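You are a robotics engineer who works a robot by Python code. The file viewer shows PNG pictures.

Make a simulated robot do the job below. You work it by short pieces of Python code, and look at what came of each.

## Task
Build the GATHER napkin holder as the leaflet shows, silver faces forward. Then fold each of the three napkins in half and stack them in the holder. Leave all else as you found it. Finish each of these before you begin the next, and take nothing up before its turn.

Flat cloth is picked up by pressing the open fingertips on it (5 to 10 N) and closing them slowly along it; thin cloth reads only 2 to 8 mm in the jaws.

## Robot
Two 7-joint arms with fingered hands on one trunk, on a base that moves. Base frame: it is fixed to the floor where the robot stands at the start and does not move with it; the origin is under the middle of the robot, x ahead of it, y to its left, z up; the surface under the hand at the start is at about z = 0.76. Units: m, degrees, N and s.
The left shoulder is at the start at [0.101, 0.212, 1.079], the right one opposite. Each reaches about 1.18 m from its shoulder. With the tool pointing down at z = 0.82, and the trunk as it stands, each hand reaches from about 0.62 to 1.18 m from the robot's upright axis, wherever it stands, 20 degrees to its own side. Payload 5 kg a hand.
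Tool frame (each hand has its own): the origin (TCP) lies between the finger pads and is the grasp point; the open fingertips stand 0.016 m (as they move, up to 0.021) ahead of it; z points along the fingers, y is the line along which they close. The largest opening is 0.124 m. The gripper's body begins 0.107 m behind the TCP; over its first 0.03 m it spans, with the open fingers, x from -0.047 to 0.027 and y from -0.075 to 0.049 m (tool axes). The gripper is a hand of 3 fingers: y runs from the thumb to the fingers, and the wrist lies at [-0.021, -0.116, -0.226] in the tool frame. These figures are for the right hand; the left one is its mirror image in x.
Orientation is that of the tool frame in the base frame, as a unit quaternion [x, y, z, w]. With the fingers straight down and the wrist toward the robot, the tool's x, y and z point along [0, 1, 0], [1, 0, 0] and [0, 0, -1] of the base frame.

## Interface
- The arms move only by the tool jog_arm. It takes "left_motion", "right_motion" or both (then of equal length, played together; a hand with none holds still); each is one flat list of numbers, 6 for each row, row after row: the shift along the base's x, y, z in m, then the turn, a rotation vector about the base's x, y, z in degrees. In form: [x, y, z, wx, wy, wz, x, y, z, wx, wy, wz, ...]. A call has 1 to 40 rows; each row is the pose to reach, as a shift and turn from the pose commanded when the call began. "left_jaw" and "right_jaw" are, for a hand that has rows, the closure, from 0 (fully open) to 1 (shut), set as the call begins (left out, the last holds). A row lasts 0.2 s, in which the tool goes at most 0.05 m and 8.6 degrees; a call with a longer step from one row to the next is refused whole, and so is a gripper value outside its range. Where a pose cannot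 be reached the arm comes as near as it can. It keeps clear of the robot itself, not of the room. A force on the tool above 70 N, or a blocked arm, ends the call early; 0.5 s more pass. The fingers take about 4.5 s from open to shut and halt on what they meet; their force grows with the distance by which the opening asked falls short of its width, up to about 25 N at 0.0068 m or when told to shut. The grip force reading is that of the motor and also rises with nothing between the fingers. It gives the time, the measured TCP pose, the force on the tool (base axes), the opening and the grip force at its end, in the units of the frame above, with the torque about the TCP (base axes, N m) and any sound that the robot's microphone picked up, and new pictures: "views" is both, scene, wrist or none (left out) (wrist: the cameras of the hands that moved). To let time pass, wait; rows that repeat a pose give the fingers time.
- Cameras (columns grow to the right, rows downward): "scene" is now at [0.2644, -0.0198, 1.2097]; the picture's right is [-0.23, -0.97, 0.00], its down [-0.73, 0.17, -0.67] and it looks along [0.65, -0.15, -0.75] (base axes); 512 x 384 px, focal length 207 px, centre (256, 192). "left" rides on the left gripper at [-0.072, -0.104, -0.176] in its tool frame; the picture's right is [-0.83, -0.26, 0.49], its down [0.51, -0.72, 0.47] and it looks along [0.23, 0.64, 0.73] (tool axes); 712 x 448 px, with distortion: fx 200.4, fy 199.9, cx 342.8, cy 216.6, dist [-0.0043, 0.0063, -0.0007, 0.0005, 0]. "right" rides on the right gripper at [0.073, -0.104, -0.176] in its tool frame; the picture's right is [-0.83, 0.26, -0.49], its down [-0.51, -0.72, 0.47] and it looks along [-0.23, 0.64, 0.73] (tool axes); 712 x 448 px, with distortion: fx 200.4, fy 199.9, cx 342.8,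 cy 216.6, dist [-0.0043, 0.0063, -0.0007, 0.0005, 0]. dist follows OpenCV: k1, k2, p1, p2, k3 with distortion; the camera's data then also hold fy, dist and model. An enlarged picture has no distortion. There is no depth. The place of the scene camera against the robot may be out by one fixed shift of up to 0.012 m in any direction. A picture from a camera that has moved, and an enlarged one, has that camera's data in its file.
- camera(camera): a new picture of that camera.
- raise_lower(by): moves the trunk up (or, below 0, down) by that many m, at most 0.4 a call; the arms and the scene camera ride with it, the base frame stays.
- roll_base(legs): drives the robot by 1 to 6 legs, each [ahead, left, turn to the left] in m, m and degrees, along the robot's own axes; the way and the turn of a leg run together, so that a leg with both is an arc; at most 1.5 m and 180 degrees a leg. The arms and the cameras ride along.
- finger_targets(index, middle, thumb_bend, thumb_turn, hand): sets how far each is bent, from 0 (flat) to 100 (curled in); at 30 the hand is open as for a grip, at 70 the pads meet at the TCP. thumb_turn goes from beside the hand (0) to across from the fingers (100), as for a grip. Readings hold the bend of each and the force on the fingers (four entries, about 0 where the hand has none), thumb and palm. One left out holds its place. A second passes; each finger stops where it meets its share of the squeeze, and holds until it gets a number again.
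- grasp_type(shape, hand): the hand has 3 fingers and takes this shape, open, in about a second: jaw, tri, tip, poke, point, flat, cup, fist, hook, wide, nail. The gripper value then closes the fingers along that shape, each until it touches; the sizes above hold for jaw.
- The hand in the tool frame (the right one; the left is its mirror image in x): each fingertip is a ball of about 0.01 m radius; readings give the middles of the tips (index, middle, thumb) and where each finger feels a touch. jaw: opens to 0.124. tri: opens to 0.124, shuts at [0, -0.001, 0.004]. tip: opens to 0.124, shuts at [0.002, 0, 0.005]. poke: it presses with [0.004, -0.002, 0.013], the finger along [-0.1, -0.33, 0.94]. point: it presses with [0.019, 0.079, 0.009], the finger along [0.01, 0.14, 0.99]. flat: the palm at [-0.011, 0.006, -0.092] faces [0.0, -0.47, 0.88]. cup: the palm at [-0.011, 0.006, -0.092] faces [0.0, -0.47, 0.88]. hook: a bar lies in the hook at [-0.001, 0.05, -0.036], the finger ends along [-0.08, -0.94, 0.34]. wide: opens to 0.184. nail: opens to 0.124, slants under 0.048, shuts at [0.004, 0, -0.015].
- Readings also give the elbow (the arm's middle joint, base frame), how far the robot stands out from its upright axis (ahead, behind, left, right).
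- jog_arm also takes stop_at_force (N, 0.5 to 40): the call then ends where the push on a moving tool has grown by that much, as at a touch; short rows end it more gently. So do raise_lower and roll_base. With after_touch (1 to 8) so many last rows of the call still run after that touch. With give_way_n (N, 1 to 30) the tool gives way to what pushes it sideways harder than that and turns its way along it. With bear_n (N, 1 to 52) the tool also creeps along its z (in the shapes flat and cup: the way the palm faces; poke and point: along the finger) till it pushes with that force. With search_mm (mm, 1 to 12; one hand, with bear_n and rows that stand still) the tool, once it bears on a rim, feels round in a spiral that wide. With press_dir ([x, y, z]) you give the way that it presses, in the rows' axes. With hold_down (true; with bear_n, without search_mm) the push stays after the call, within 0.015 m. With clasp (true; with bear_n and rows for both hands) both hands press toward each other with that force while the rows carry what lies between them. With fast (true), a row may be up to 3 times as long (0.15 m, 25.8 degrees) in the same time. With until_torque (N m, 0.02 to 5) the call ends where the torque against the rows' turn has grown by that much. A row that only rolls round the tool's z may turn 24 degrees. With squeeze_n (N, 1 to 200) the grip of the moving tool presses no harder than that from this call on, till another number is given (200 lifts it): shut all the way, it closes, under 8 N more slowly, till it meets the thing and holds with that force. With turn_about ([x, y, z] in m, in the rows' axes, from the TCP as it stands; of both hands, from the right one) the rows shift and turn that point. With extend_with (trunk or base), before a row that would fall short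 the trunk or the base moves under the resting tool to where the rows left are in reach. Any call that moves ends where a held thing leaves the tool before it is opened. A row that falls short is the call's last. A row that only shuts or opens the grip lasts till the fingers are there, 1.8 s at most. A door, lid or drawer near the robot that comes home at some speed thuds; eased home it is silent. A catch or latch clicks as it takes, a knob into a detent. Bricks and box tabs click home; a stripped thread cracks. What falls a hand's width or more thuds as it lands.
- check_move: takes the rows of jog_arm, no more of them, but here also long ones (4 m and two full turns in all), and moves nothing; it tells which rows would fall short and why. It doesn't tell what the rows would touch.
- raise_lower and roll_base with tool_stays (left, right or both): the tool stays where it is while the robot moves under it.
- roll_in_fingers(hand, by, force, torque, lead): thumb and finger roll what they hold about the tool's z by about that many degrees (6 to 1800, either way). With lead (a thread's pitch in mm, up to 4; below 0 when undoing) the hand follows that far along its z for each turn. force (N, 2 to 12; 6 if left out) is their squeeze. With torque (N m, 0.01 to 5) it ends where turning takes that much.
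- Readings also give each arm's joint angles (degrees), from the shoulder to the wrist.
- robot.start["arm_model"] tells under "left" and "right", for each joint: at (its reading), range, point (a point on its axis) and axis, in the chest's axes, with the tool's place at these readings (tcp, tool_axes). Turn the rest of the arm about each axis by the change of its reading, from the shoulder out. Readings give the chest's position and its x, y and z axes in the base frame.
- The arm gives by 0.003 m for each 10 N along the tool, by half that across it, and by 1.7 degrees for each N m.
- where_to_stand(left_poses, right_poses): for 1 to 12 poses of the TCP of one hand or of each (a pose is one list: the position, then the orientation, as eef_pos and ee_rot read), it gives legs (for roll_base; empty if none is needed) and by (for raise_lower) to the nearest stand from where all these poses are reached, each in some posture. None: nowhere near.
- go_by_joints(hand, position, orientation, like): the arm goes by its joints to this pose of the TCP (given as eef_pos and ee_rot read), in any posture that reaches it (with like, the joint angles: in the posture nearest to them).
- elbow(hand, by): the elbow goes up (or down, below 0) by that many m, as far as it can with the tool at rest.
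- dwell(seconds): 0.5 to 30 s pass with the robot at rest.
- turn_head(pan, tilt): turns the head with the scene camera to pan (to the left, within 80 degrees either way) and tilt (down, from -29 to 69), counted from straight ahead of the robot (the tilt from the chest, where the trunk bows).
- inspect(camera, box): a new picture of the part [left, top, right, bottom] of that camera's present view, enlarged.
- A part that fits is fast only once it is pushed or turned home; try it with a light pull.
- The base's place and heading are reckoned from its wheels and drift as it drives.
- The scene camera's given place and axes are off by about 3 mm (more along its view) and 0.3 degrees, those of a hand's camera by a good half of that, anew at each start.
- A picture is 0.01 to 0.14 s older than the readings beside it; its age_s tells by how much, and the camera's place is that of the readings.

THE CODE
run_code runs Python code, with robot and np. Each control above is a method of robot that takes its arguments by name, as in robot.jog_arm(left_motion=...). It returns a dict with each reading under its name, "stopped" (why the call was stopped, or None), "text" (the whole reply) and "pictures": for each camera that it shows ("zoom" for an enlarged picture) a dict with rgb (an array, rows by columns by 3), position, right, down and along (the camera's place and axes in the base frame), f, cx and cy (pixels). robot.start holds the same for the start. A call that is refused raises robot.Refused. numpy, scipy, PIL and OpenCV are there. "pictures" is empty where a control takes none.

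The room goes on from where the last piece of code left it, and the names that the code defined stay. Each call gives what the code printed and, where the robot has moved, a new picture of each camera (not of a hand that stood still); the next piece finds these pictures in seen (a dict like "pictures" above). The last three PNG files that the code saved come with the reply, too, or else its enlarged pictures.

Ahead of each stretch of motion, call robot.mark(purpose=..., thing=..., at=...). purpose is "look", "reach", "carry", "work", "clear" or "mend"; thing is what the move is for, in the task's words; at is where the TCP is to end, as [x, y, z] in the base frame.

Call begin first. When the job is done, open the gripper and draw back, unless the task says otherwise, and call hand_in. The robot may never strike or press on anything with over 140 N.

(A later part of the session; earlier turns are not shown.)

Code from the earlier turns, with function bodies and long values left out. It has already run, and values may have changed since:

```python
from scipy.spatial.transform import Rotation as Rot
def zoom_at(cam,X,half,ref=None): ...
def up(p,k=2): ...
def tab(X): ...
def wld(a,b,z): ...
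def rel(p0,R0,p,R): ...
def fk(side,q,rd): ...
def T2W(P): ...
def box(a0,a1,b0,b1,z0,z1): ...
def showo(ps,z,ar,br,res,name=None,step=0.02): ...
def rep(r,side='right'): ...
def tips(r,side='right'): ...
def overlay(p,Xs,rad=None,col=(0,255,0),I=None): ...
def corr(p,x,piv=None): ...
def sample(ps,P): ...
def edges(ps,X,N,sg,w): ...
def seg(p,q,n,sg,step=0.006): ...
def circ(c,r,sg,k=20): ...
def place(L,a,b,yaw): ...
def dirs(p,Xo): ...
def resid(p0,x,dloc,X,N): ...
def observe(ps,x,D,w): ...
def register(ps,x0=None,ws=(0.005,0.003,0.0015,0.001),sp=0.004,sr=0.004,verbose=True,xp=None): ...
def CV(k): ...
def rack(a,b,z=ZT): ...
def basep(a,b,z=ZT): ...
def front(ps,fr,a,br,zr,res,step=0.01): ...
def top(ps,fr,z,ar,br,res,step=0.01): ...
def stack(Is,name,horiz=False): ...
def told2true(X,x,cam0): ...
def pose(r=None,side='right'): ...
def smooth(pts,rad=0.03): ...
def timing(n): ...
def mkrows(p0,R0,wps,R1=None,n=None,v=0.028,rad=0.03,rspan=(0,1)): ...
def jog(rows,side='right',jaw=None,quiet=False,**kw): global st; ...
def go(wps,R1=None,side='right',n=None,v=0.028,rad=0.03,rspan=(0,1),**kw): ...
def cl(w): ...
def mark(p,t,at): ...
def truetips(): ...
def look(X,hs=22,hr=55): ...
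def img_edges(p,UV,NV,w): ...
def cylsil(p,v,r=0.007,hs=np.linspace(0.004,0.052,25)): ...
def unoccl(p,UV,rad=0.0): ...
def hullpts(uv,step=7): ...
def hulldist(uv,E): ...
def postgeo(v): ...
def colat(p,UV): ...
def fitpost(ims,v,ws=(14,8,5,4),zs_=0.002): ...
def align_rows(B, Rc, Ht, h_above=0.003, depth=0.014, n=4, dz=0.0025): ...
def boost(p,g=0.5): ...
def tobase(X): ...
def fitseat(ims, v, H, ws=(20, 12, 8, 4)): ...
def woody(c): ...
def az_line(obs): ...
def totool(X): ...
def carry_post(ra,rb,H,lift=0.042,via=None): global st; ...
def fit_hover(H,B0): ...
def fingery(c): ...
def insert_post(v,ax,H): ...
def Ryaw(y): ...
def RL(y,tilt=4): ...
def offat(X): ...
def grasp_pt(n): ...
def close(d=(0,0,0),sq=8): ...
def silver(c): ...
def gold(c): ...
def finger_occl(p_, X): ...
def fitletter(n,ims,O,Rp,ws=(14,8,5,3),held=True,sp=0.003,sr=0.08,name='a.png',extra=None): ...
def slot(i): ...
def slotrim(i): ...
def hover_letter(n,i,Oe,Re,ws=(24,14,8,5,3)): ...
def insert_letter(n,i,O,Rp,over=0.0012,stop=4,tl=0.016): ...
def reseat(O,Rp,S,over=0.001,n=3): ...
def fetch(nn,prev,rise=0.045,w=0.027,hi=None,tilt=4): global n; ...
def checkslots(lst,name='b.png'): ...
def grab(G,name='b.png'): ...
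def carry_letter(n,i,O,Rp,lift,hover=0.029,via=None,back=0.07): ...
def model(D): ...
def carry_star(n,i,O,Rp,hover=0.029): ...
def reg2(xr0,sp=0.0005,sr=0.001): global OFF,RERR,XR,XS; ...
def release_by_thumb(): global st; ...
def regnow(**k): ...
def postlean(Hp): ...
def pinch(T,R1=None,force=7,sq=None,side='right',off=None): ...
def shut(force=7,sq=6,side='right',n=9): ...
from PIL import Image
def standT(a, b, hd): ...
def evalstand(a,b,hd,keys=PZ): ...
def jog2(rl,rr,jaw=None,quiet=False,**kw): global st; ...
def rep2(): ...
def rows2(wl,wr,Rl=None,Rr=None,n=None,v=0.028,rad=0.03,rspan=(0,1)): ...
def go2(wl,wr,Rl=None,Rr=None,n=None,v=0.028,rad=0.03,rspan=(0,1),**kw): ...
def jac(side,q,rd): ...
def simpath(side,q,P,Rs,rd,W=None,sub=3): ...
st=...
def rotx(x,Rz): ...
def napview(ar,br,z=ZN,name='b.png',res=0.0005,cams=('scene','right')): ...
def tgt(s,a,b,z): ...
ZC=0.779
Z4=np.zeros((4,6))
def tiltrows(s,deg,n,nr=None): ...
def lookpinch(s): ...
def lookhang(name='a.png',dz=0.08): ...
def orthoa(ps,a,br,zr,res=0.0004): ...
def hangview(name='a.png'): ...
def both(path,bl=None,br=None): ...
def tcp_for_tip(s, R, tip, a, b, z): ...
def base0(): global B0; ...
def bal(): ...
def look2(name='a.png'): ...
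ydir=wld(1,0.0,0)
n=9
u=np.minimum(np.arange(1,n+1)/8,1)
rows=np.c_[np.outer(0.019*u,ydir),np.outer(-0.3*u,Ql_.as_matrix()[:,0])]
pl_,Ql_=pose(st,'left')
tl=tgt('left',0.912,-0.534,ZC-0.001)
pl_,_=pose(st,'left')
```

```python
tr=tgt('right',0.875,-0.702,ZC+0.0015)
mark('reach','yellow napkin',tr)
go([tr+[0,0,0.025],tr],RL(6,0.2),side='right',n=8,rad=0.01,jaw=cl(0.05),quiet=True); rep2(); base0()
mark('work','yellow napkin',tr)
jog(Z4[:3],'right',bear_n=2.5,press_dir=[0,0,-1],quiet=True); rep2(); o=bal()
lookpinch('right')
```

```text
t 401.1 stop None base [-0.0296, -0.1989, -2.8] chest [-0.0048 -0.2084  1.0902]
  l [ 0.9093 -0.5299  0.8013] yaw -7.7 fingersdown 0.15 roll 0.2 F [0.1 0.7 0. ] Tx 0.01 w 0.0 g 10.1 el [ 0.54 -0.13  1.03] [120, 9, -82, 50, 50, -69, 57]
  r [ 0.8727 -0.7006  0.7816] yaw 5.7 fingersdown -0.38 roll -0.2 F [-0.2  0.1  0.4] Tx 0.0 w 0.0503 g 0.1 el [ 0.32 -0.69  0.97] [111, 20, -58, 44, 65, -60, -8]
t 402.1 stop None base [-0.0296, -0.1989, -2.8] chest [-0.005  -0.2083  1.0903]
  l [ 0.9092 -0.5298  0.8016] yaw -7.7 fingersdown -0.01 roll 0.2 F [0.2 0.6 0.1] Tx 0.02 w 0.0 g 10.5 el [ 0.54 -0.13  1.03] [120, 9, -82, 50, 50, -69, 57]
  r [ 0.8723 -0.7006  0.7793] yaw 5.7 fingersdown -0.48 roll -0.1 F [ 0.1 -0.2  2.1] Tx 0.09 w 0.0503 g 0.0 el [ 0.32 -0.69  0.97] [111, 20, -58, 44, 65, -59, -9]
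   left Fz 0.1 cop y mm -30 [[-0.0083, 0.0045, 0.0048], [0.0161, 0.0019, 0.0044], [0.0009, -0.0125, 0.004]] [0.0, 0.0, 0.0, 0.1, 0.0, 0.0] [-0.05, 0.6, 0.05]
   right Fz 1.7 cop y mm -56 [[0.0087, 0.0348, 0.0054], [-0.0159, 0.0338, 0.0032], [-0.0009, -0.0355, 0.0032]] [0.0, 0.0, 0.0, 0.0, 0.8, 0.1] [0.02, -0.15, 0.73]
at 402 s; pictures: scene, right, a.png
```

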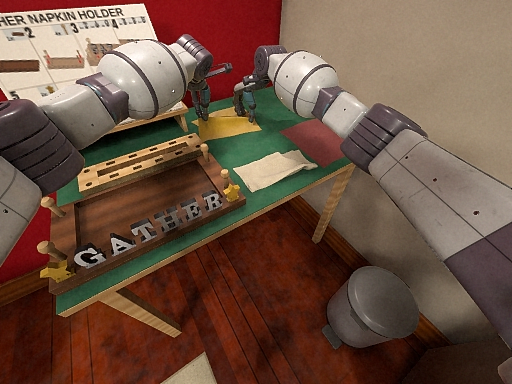

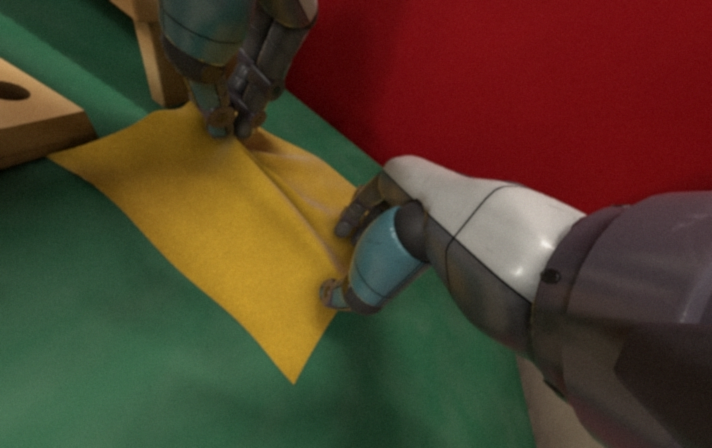

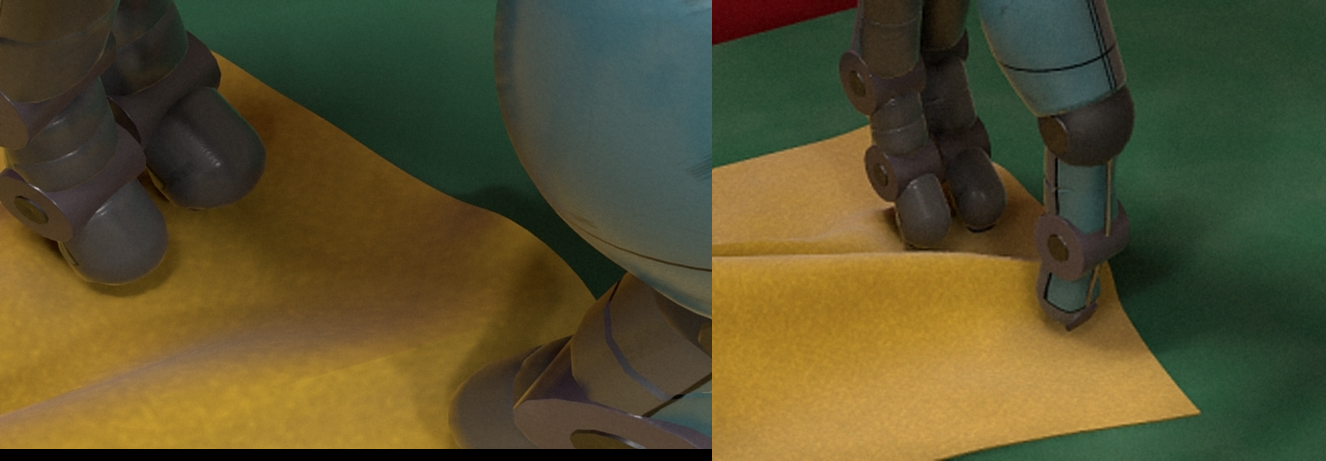

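```python
R_=tiltrows('right',0.4,10,1); R_[:,3:]+=tiltrows('right',0.4,10)[:,3:]
jog(R_,'right',jaw=1.0,squeeze_n=10,bear_n=3,press_dir=[0,0,-1],quiet=True); rep2(); bal()
lookpinch('right')
napview((0.73,1.05),(-0.78,-0.44),name='b.png',cams=('scene','left','right'),res=0.00055)
```

```text
t 404.6 stop None base [-0.0295, -0.1989, -2.8] chest [-0.0052 -0.2081  1.0903]
  l [ 0.9092 -0.5294  0.8019] yaw -7.7 fingersdown -0.01 roll 0.2 F [0.1 0.3 0.1] Tx 0.02 w 0.0 g 9.8 el [ 0.54 -0.13  1.03] [120, 9, -82, 50, 50, -69, 57]
  r [ 0.8728 -0.7005  0.7805] yaw 5.7 fingersdown 0.13 roll 0.2 F [-0.4  0.2  3.4] Tx 0.06 w 0.0 g 5.6 el [ 0.32 -0.68  0.97] [111, 19, -58, 42, 66, -60, -9]
   left Fz 0.1 cop y mm -44 [[-0.0083, 0.0045, 0.0048], [0.0161, 0.0019, 0.0044], [0.0009, -0.0125, 0.004]] [0.0, 0.1, 0.0, 0.0, 0.0, 0.1] None
   right Fz 3.0 cop y mm -20 [[0.0087, 0.0062, 0.0053], [-0.0163, 0.0048, 0.0063], [0.0003, -0.0131, 0.0048]] [0.0, 0.1, 0.0, 0.0, 2.3, 0.0] None
at 405 s; pictures: scene, right, a.png, b.png
```

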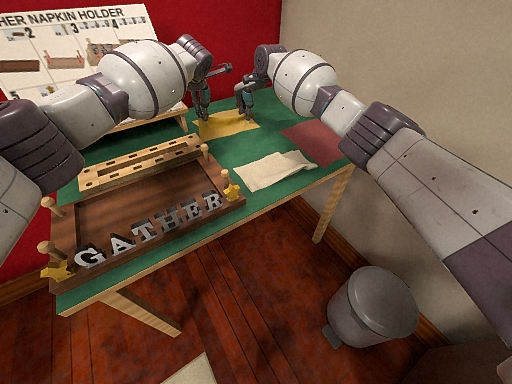

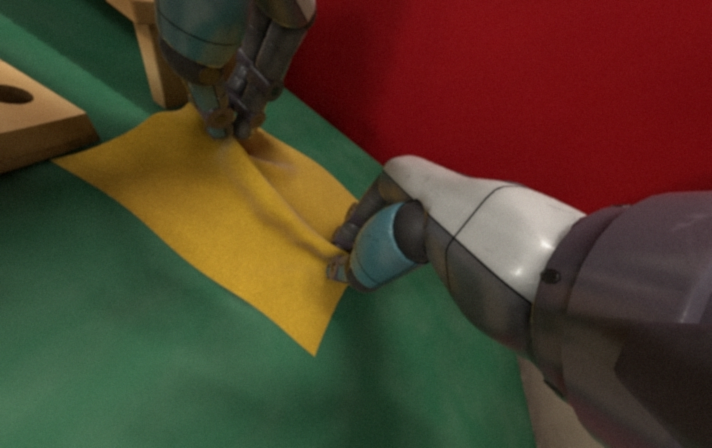

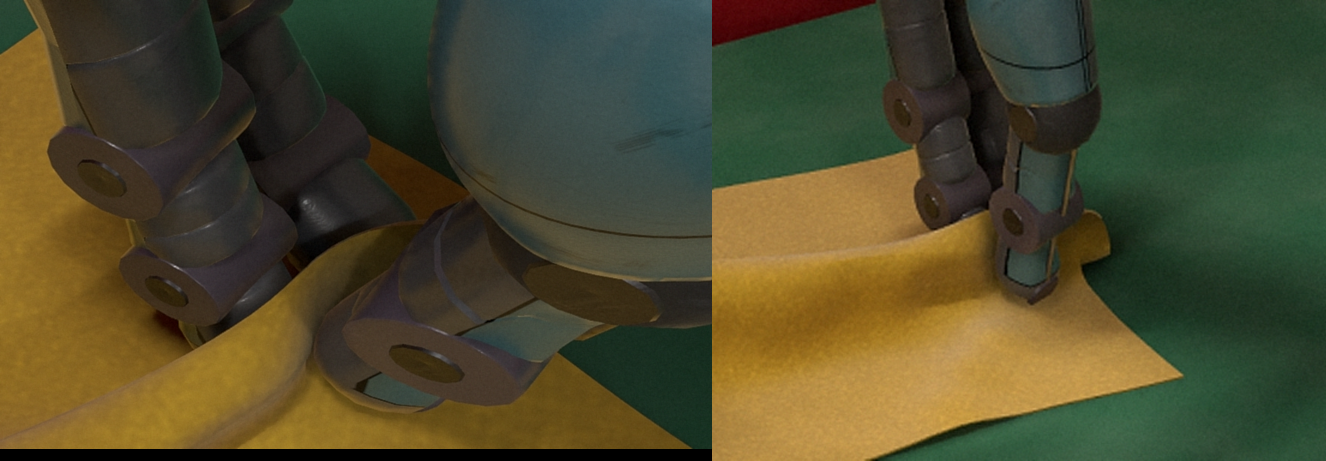

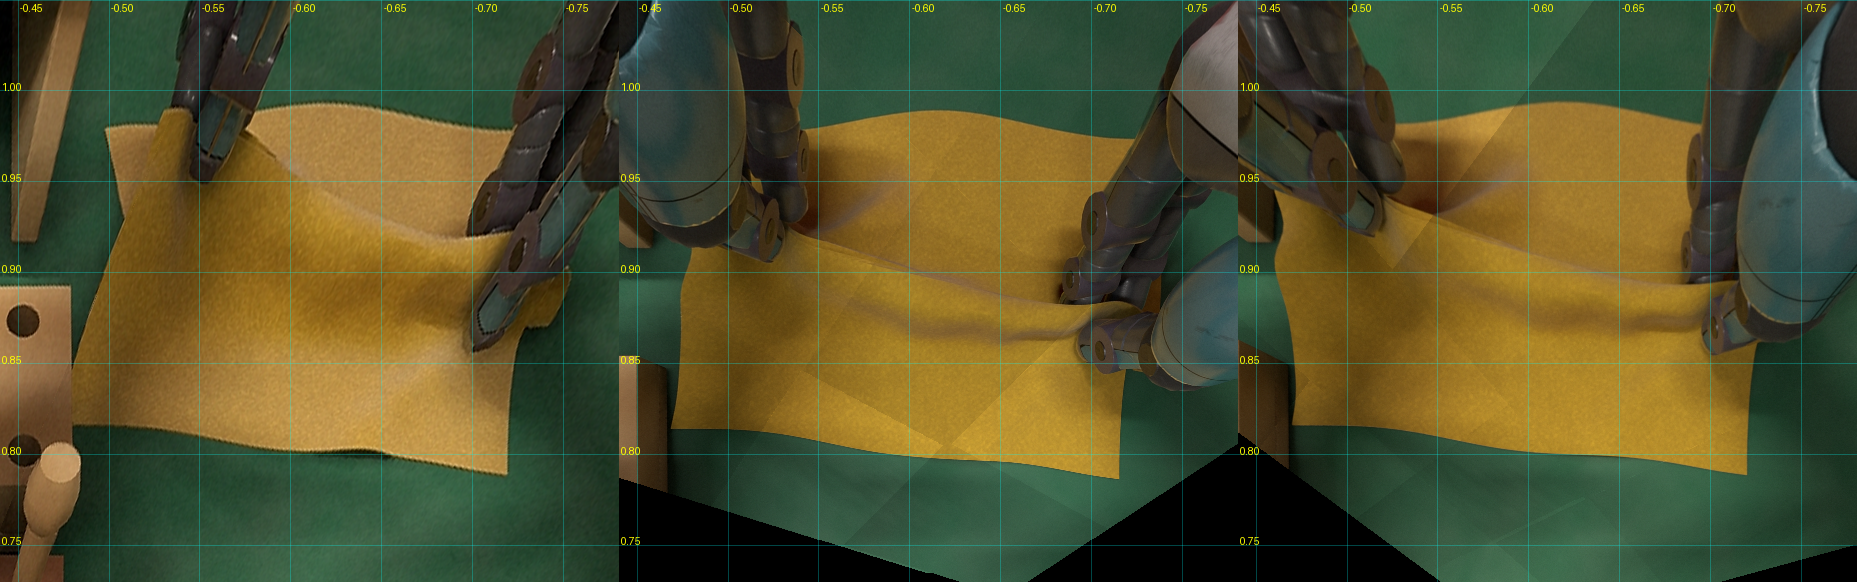

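```python
pl_,_=pose(st,'left'); pr_,_=pose(st,'right')
BL,BR=-0.540,-0.718
wl=[pl_+wld(0,-0.003,0.02),tgt('left',0.885,BL,0.905)]; wr=[pr_+wld(0,-0.004,0.04),tgt('right',0.885,BR,0.905)]
mark('work','yellow napkin',wr[-1])
go2(wl,wr,RL(-10,0),RL(4,0),n=10)
HG=hangview()
```

```text
t 407.1 stop None base [-0.0296, -0.1989, -2.8] chest [-0.0047 -0.2084  1.0889]
  l [ 0.8821 -0.5356  0.8973] yaw -10.0 fingersdown 0.25 roll -0.1 F [ 0.3 -0.2  0.4] Tx 0.03 w 0.0 g 9.9 el [ 0.55 -0.11  1.07] [125, 12, -79, 57, 53, -76, 56]
  r [ 0.8823 -0.7164  0.9045] yaw 4.1 fingersdown 0.38 roll 0.2 F [-0.2  0.7  0.1] Tx -0.0 w 0.0 g 10.7 el [ 0.34 -0.67  1.04] [120, 17, -55, 37, 65, -68, -10]
[ 0.8849 -0.5401  0.9043] [ 0.885  -0.718   0.9035]
at 407 s; pictures: scene, right, left, a.png
```

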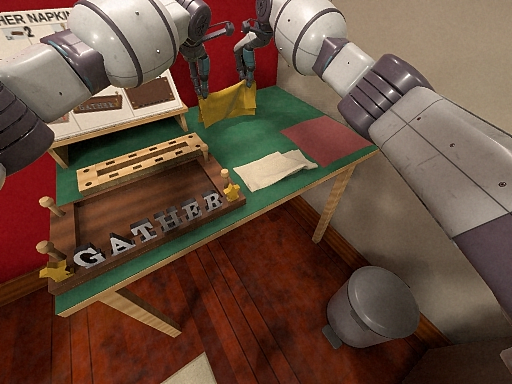

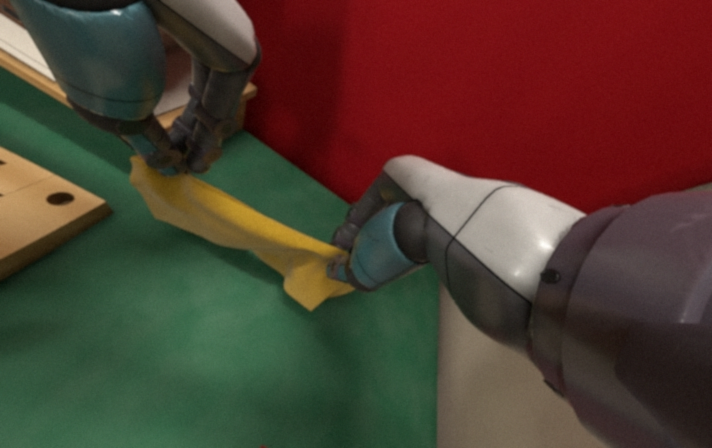

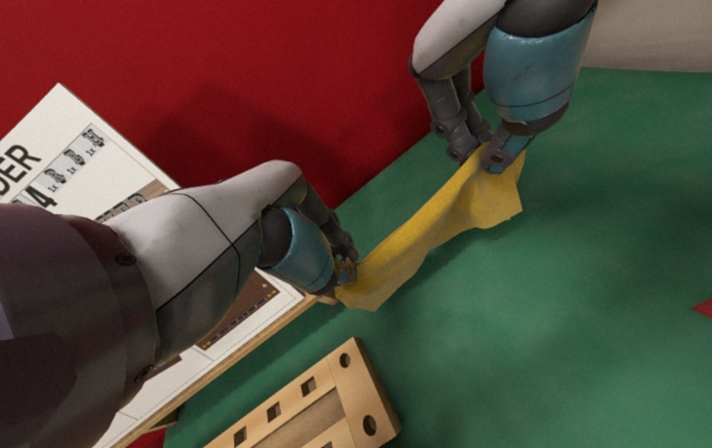

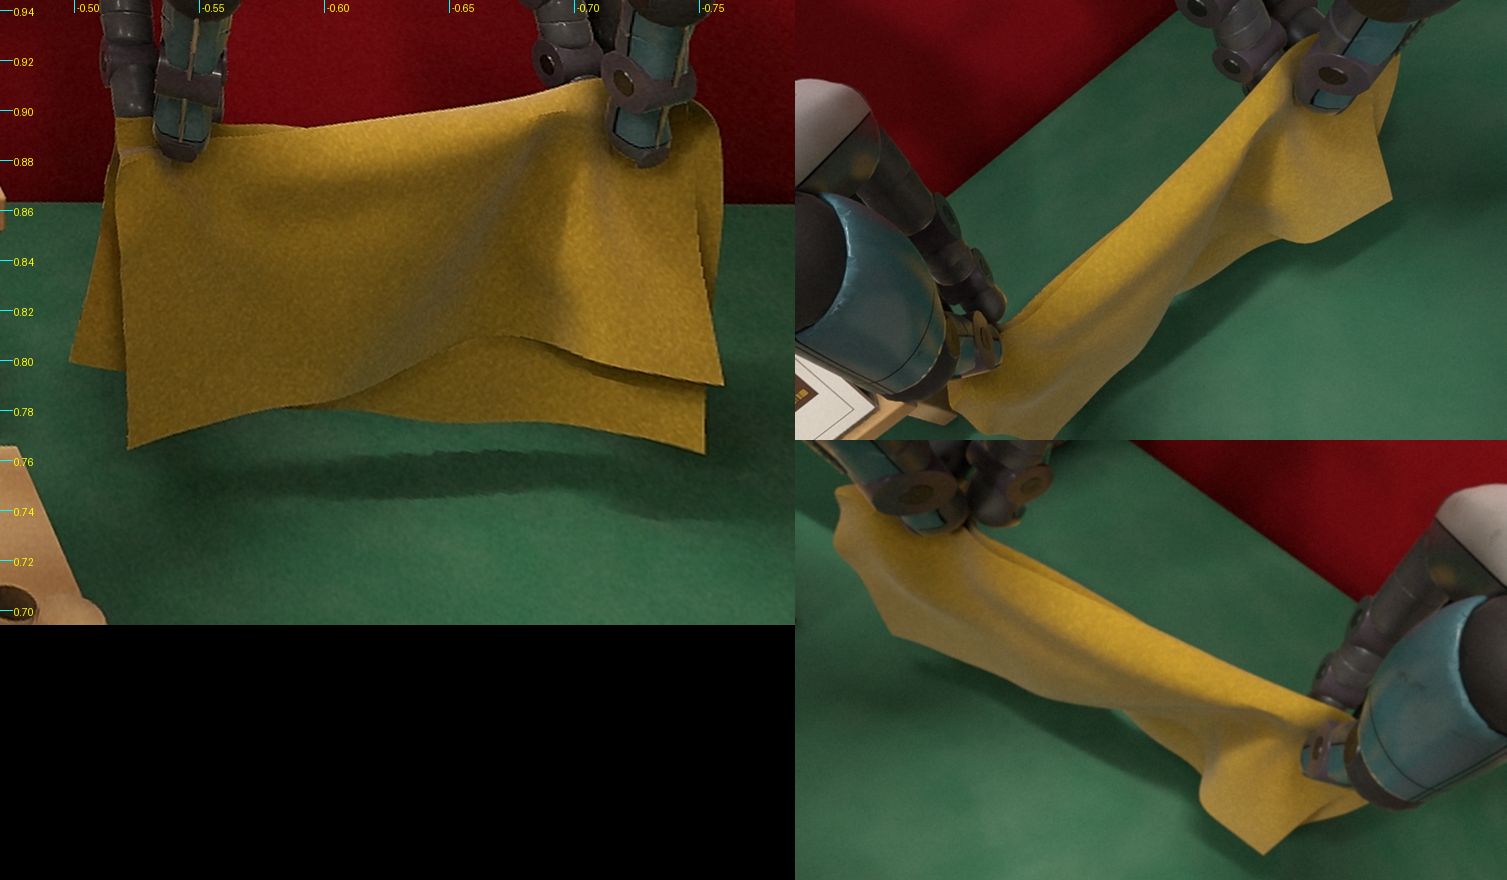

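```python
wl,wr=both([(0.835,0.882),(0.775,0.845),(0.728,0.808),(0.700,0.784)])
mark('work','yellow napkin',wr[-1])
go2(wl,wr,n=18,rad=0.02)
napview((0.62,0.89),(-0.79,-0.45),name='b.png',cams=('scene','left','right'),res=0.00055)
```

```text
t 411.4 stop None base [-0.0296, -0.1989, -2.8] chest [-0.0047 -0.2085  1.0892]
  l [ 0.6971 -0.5351  0.7769] yaw -10.0 fingersdown 0.17 roll -0.2 F [0.3 0.5 0.3] Tx 0.03 w 0.0 g 10.3 el [ 0.55 -0.05  1.  ] [116, 19, -85, 90, 44, -85, 81]
  r [ 0.6968 -0.7165  0.7845] yaw 4.1 fingersdown 0.35 roll -0.1 F [-0.1  0.1  0.4] Tx 0.02 w 0.0 g 10.3 el [ 0.15 -0.82  0.93] [100, 44, -56, 85, 63, -66, 10]
at 412 s; pictures: scene, right, left, b.png
```

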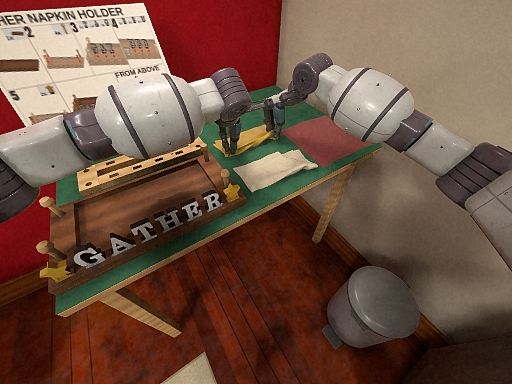

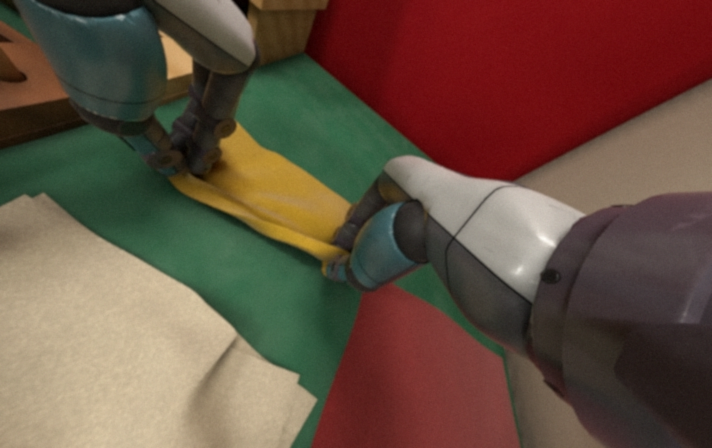

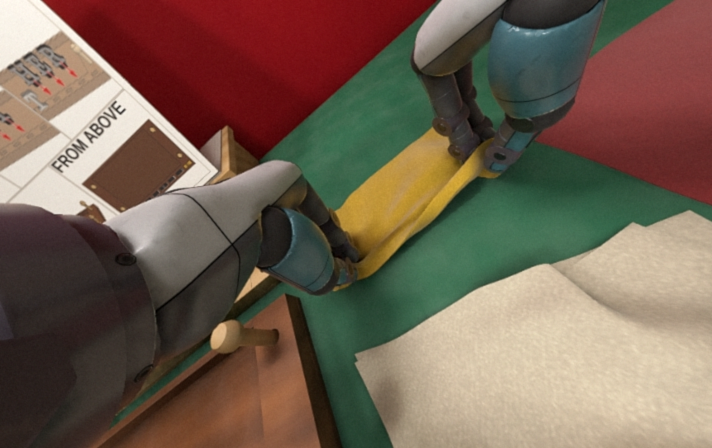

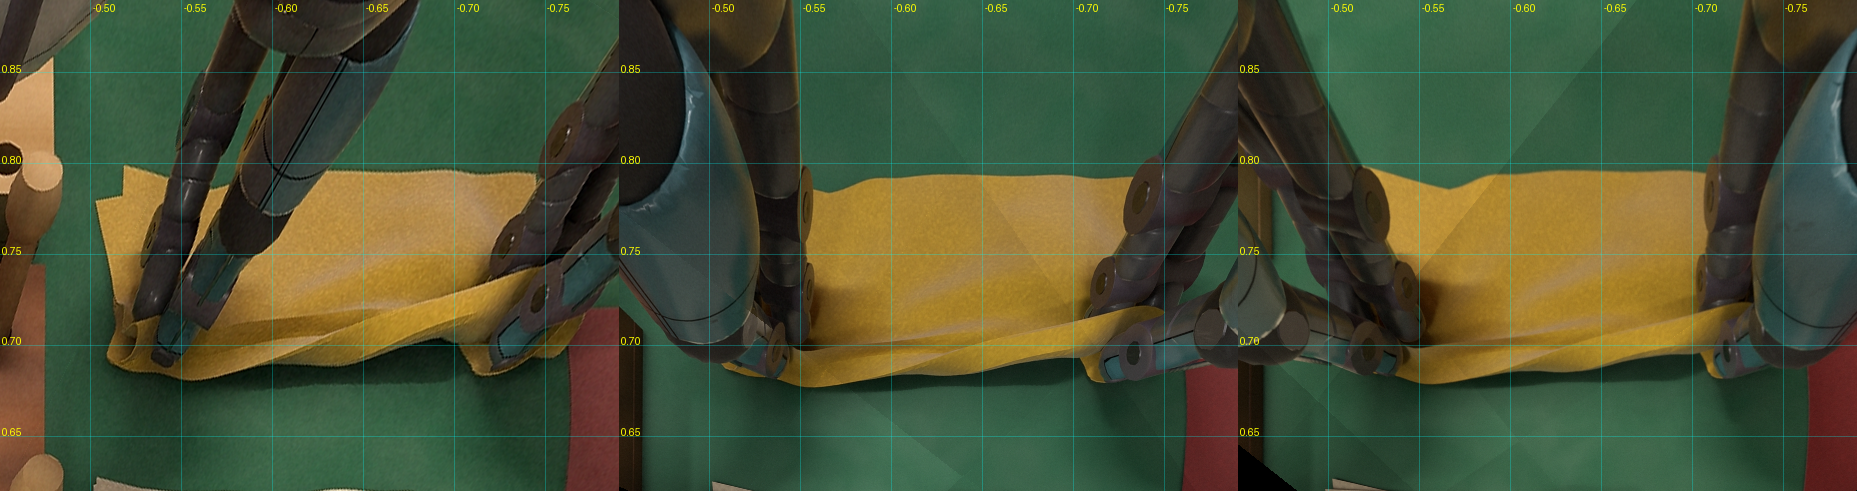

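```python
def four(XL_,XR_,name='a.png'):
    A=[up(zoom_at('scene',XL_,28),1.39)['rgb'],up(zoom_at('scene',XR_,28),1.39)['rgb']]
    B=[zoom_at('right',XL_,70)['rgb'],zoom_at('left',XR_,70)['rgb']]
    Image.fromarray(np.concatenate([np.concatenate([a[:530,:710] for a in A],1),np.concatenate([b[:445,:710] for b in B],1)],0)).point(lambda v:min(255,int(255*(v/255)**0.8))).save(name)
four(wld(0.72,-0.54,0.77),wld(0.71,-0.72,0.77))
```

```text
at 412 s; pictures: a.png
```

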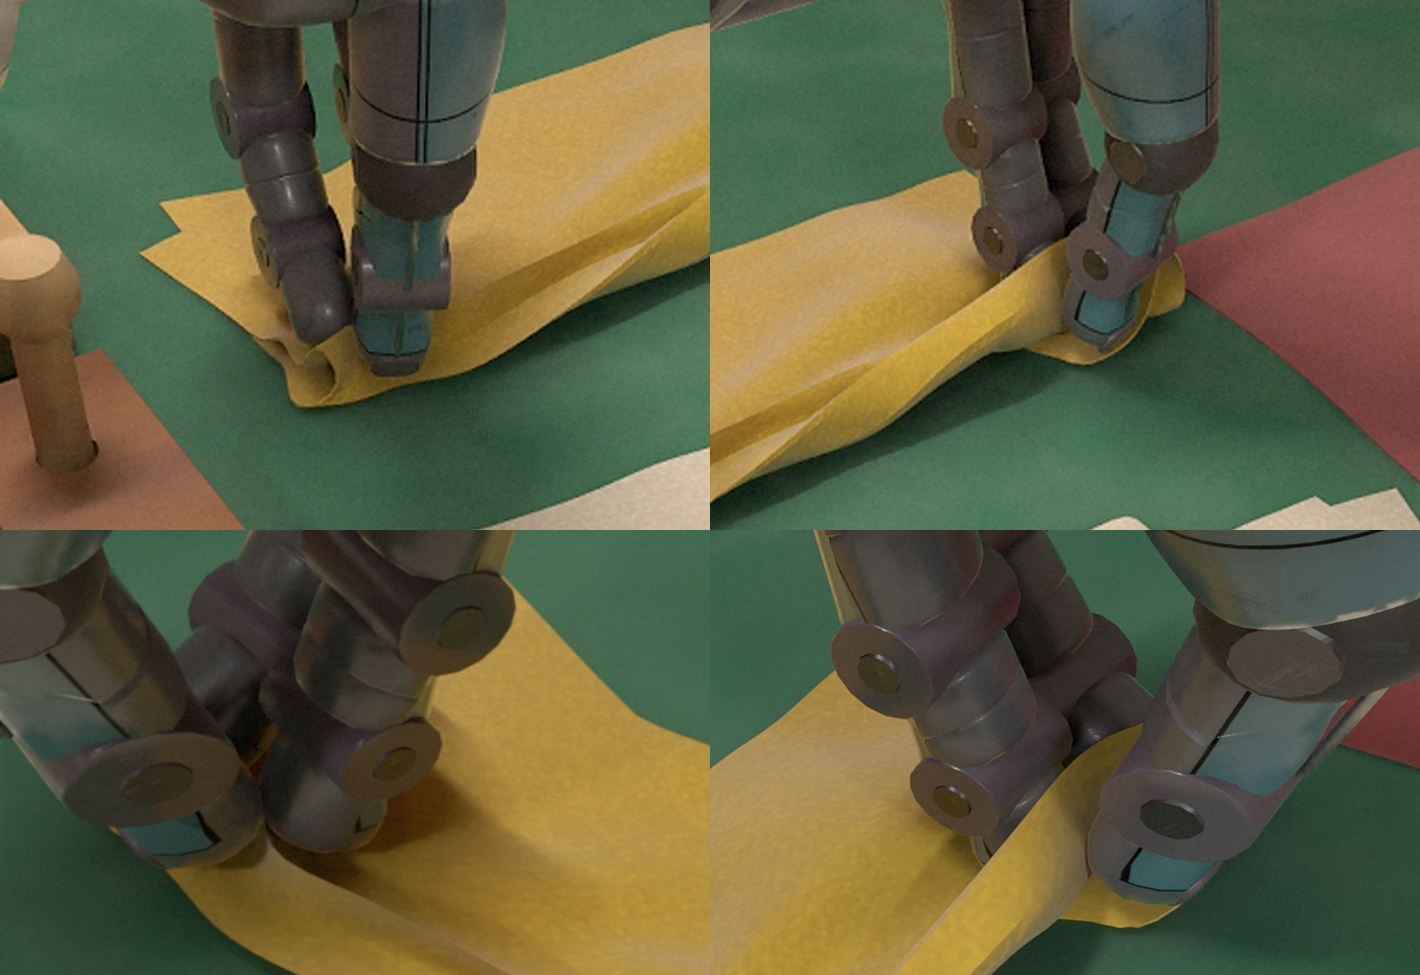

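```python
wl,wr=both([(0.69,0.797),(0.668,0.795),(0.660,0.785)])
mark('work','yellow napkin',wr[-1])
go2(wl,wr,n=6,rad=0.008)
four(wld(0.68,-0.54,0.77),wld(0.67,-0.72,0.77))
```

```text
t 413.1 stop None base [-0.0295, -0.1989, -2.8] chest [-0.0049 -0.2083  1.09  ]
  l [ 0.6573 -0.5359  0.7781] yaw -10.0 fingersdown 0.17 roll -0.2 F [0.3 0.5 0.5] Tx 0.01 w 0.0 g 10.2 el [ 0.55 -0.05  0.99] [116, 19, -85, 95, 43, -88, 85]
  r [ 0.6574 -0.7164  0.7871] yaw 4.1 fingersdown 0.35 roll -0.1 F [0.1 0.1 0.3] Tx 0.03 w 0.0 g 9.8 el [ 0.12 -0.83  0.93] [98, 48, -56, 92, 63, -66, 13]
at 413 s; pictures: scene, right, left, a.png
```

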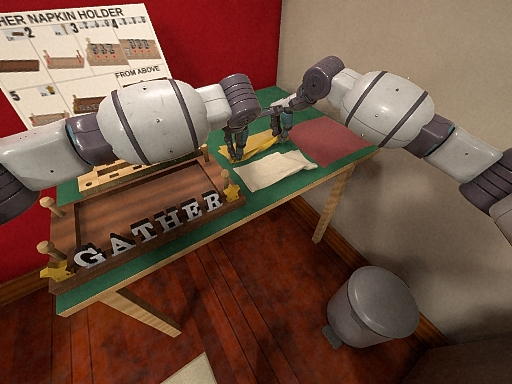

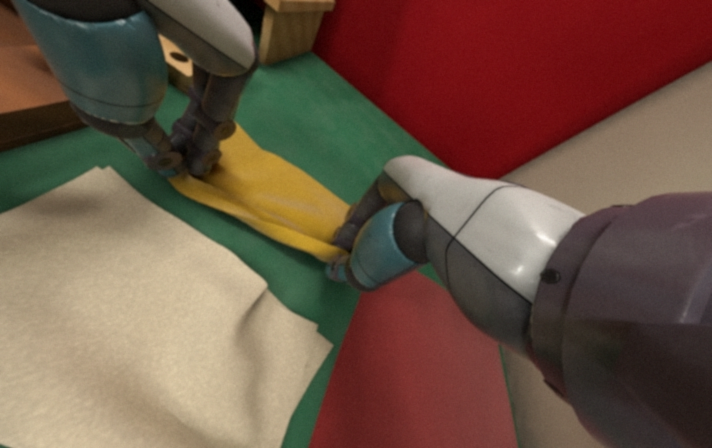

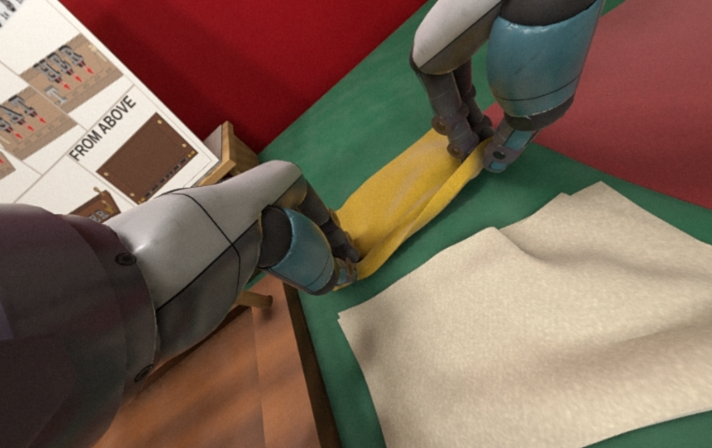

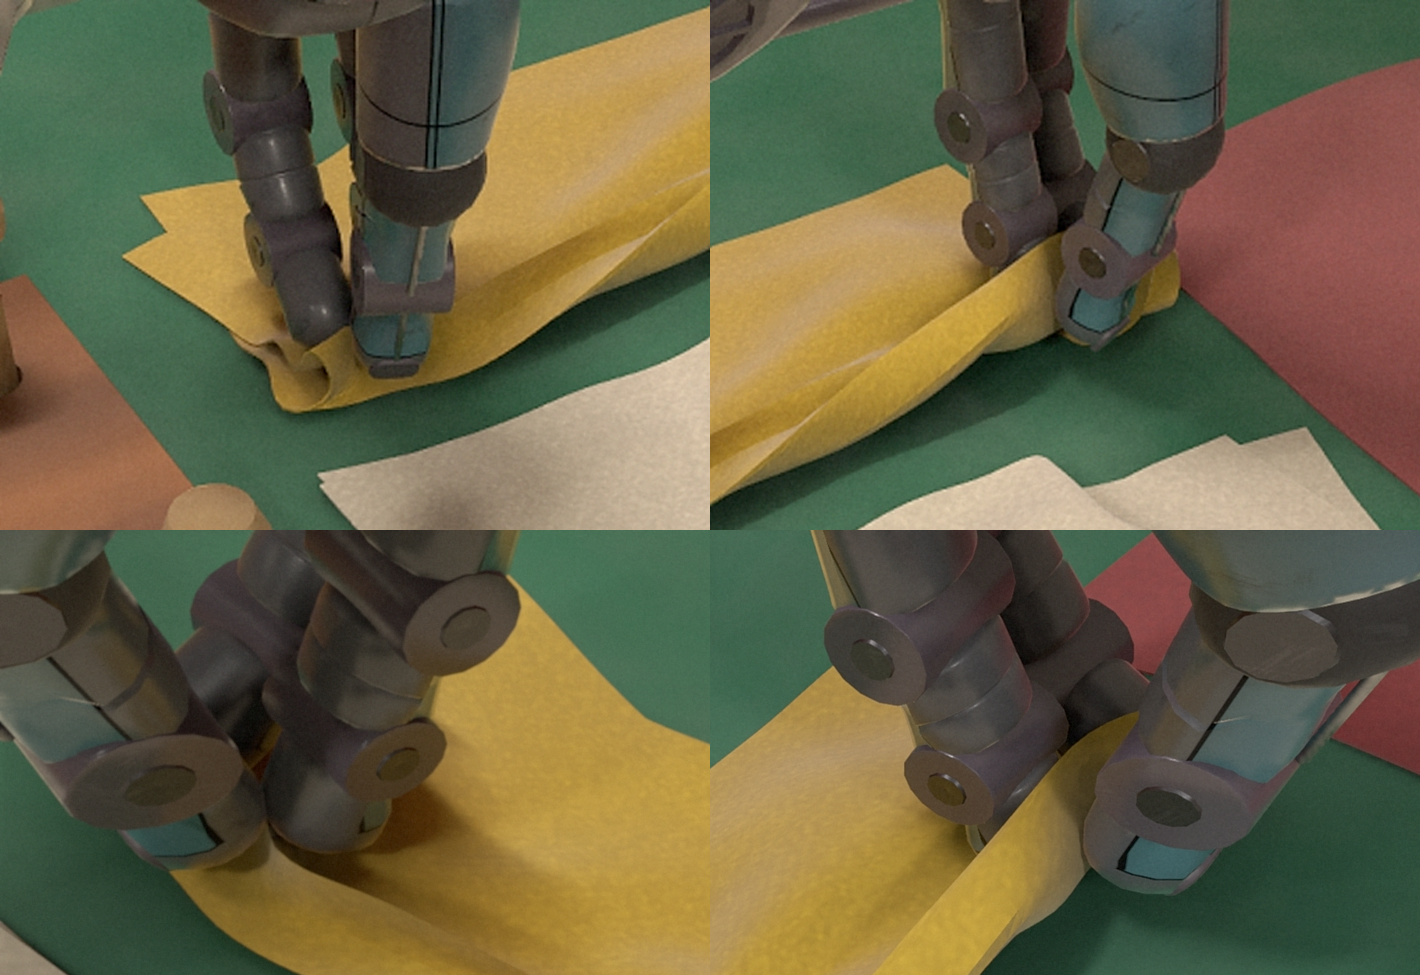

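```python
wl,wr=both([(0.660,0.83),(0.66,0.86)])
mark('clear','yellow napkin',wr[-1])
a_,b_=rows2(wl,wr,n=6,rad=0.02)
jog2(np.r_[np.zeros((4,6)),a_],np.r_[np.zeros((4,6)),b_],jaw=cl(0.036))
napview((0.58,0.85),(-0.79,-0.45),name='b.png',cams=('scene','left','right'),res=0.00055)
four(wld(0.69,-0.55,0.77),wld(0.69,-0.72,0.77))
```

```text
t 416.4 stop None base [-0.0296, -0.1988, -2.8] chest [-0.0047 -0.2081  1.0896]
  l [ 0.6574 -0.5354  0.8531] yaw -10.0 fingersdown 0.17 roll -0.2 F [0.  0.7 0.1] Tx -0.03 w 0.035 g 0.1 el [ 0.56 -0.05  1.03] [121, 19, -83, 96, 48, -92, 83]
  r [ 0.6573 -0.7163  0.8604] yaw 4.1 fingersdown 0.35 roll -0.1 F [-0.1  0.1  0.3] Tx 0.02 w 0.0367 g 0.1 el [ 0.13 -0.84  0.96] [103, 48, -54, 92, 66, -72, 13]
at 416 s; pictures: scene, right, left, b.png, a.png
```

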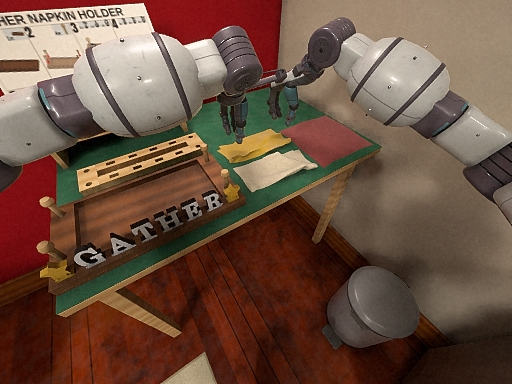

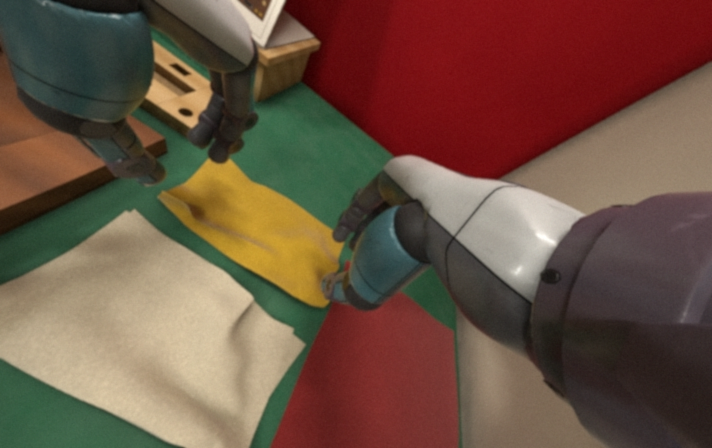

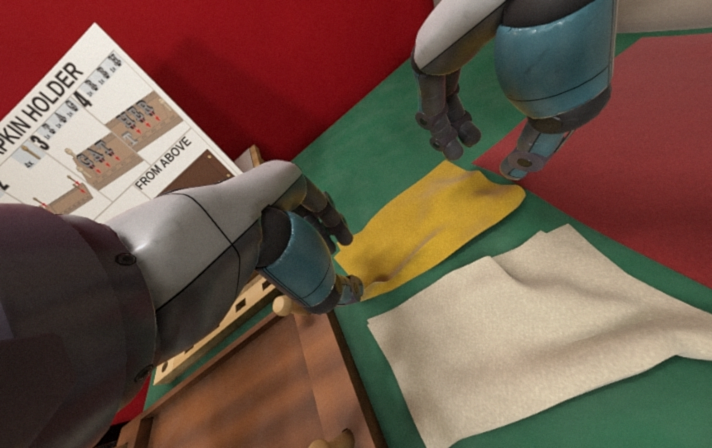

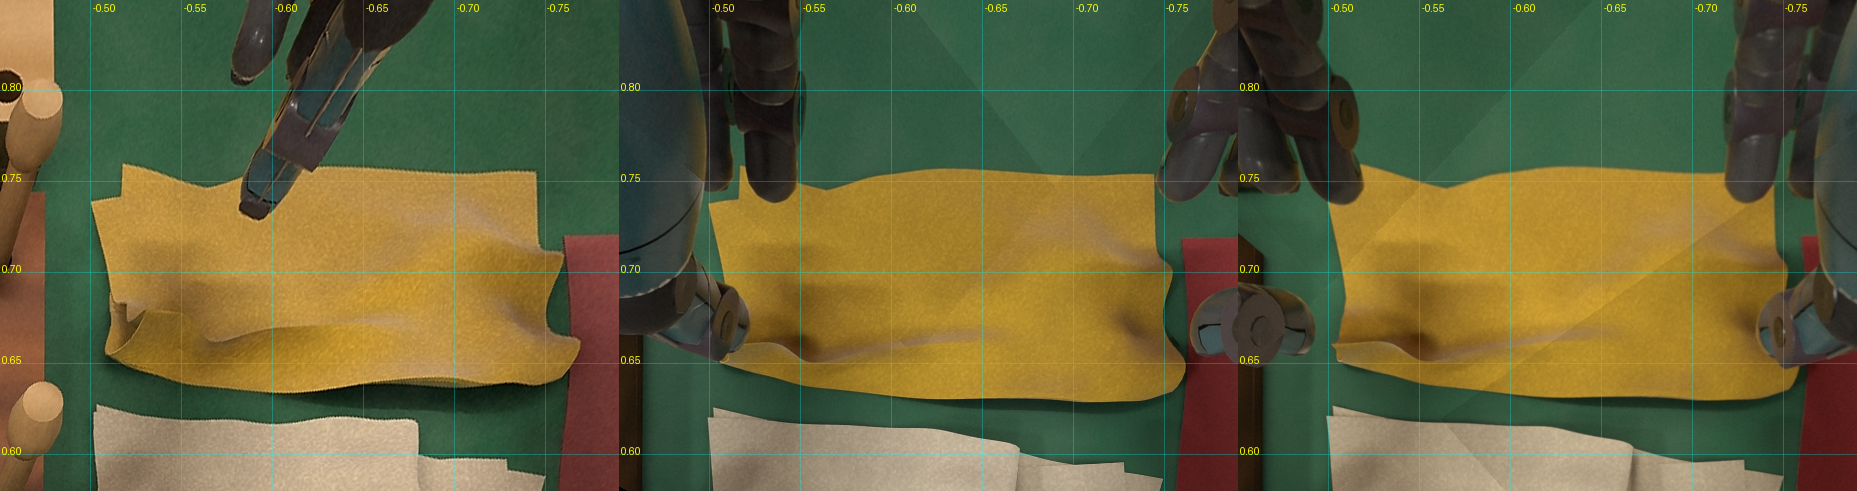

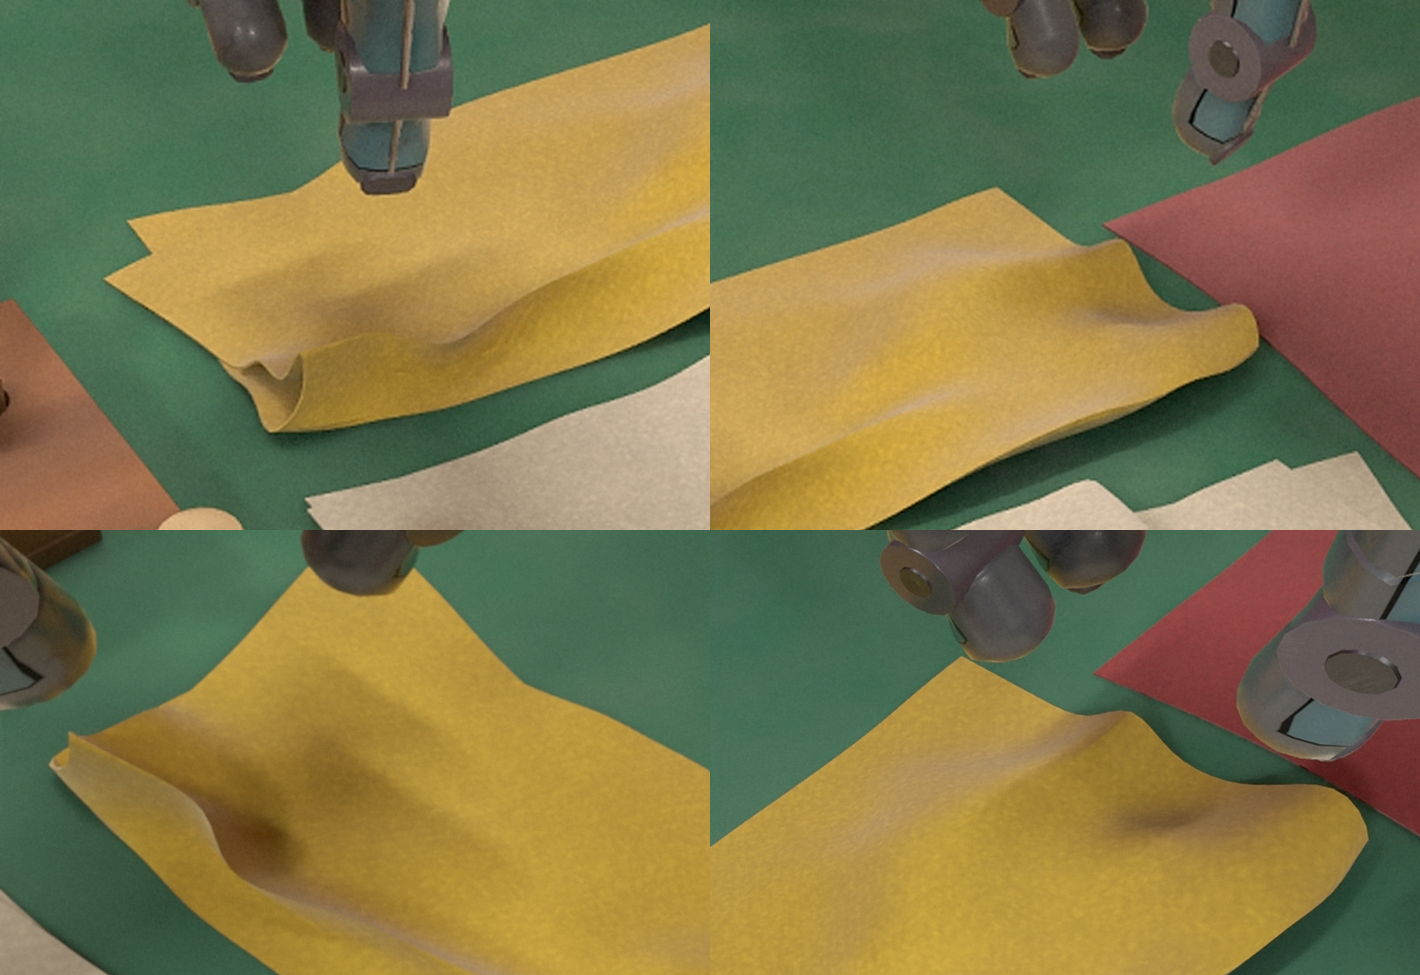

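```python
napview((0.43,0.76),(-1.06,-0.72),name='b.png',cams=('scene','right'),res=0.00055)
tr=tgt('right',0.561,-0.885,ZC+0.002); tl=tgt('left',0.60,-0.68,0.86)
RP=rows2([tl],[tr+[0,0,0.06],tr],RL(-25,0),RL(0,1.3),n=15,rad=0.04)
print(robot.check_move(left_motion=list(map(float,RP[0].ravel())),right_motion=list(map(float,RP[1].ravel())))['text'])
for pa,pb,yw in ((0.561,-0.885,0),(0.59,-0.958,-8)):
    pr_,Qr_=pose(st,'right'); t=tgt('right',pa,pb,0.78); dR=(RL(yw,0.5)*Qr_.inv()).as_rotvec()
    U=np.linspace(0,1,10)[1:]; Q=simpath('right',st['right_joint angles'],[pr_+(t-pr_)*u for u in U],[Rot.from_rotvec(dR*u)*Qr_ for u in U],st)
    print(Q[-1].round(0),[tab(x).round(3).tolist() for x in fk('right',Q[-1],st)[2][3:]])
```

```text
every row is in reach
left fingertips at the last pose, as now bent (base frame): [[0.791, -0.49, 0.848], [0.794, -0.467, 0.848], [0.736, -0.474, 0.849]]
right fingertips at the last pose, as now bent (base frame): [[0.811, -0.673, 0.777], [0.818, -0.695, 0.777], [0.759, -0.697, 0.778]]
[ 92.  63. -50.  89.  74. -60.   1.] [[0.001, -0.874, 0.958], [0.143, -0.907, 0.967], [0.44, -0.905, 1.006], [0.474, -0.905, 0.962]]
[ 95.  59. -50.  77.  72. -60.   0.] [[0.038, -0.867, 0.956], [0.173, -0.92, 0.964], [0.468, -0.961, 1.006], [0.501, -0.966, 0.962]]
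at 416 s; pictures: scene, b.png
```

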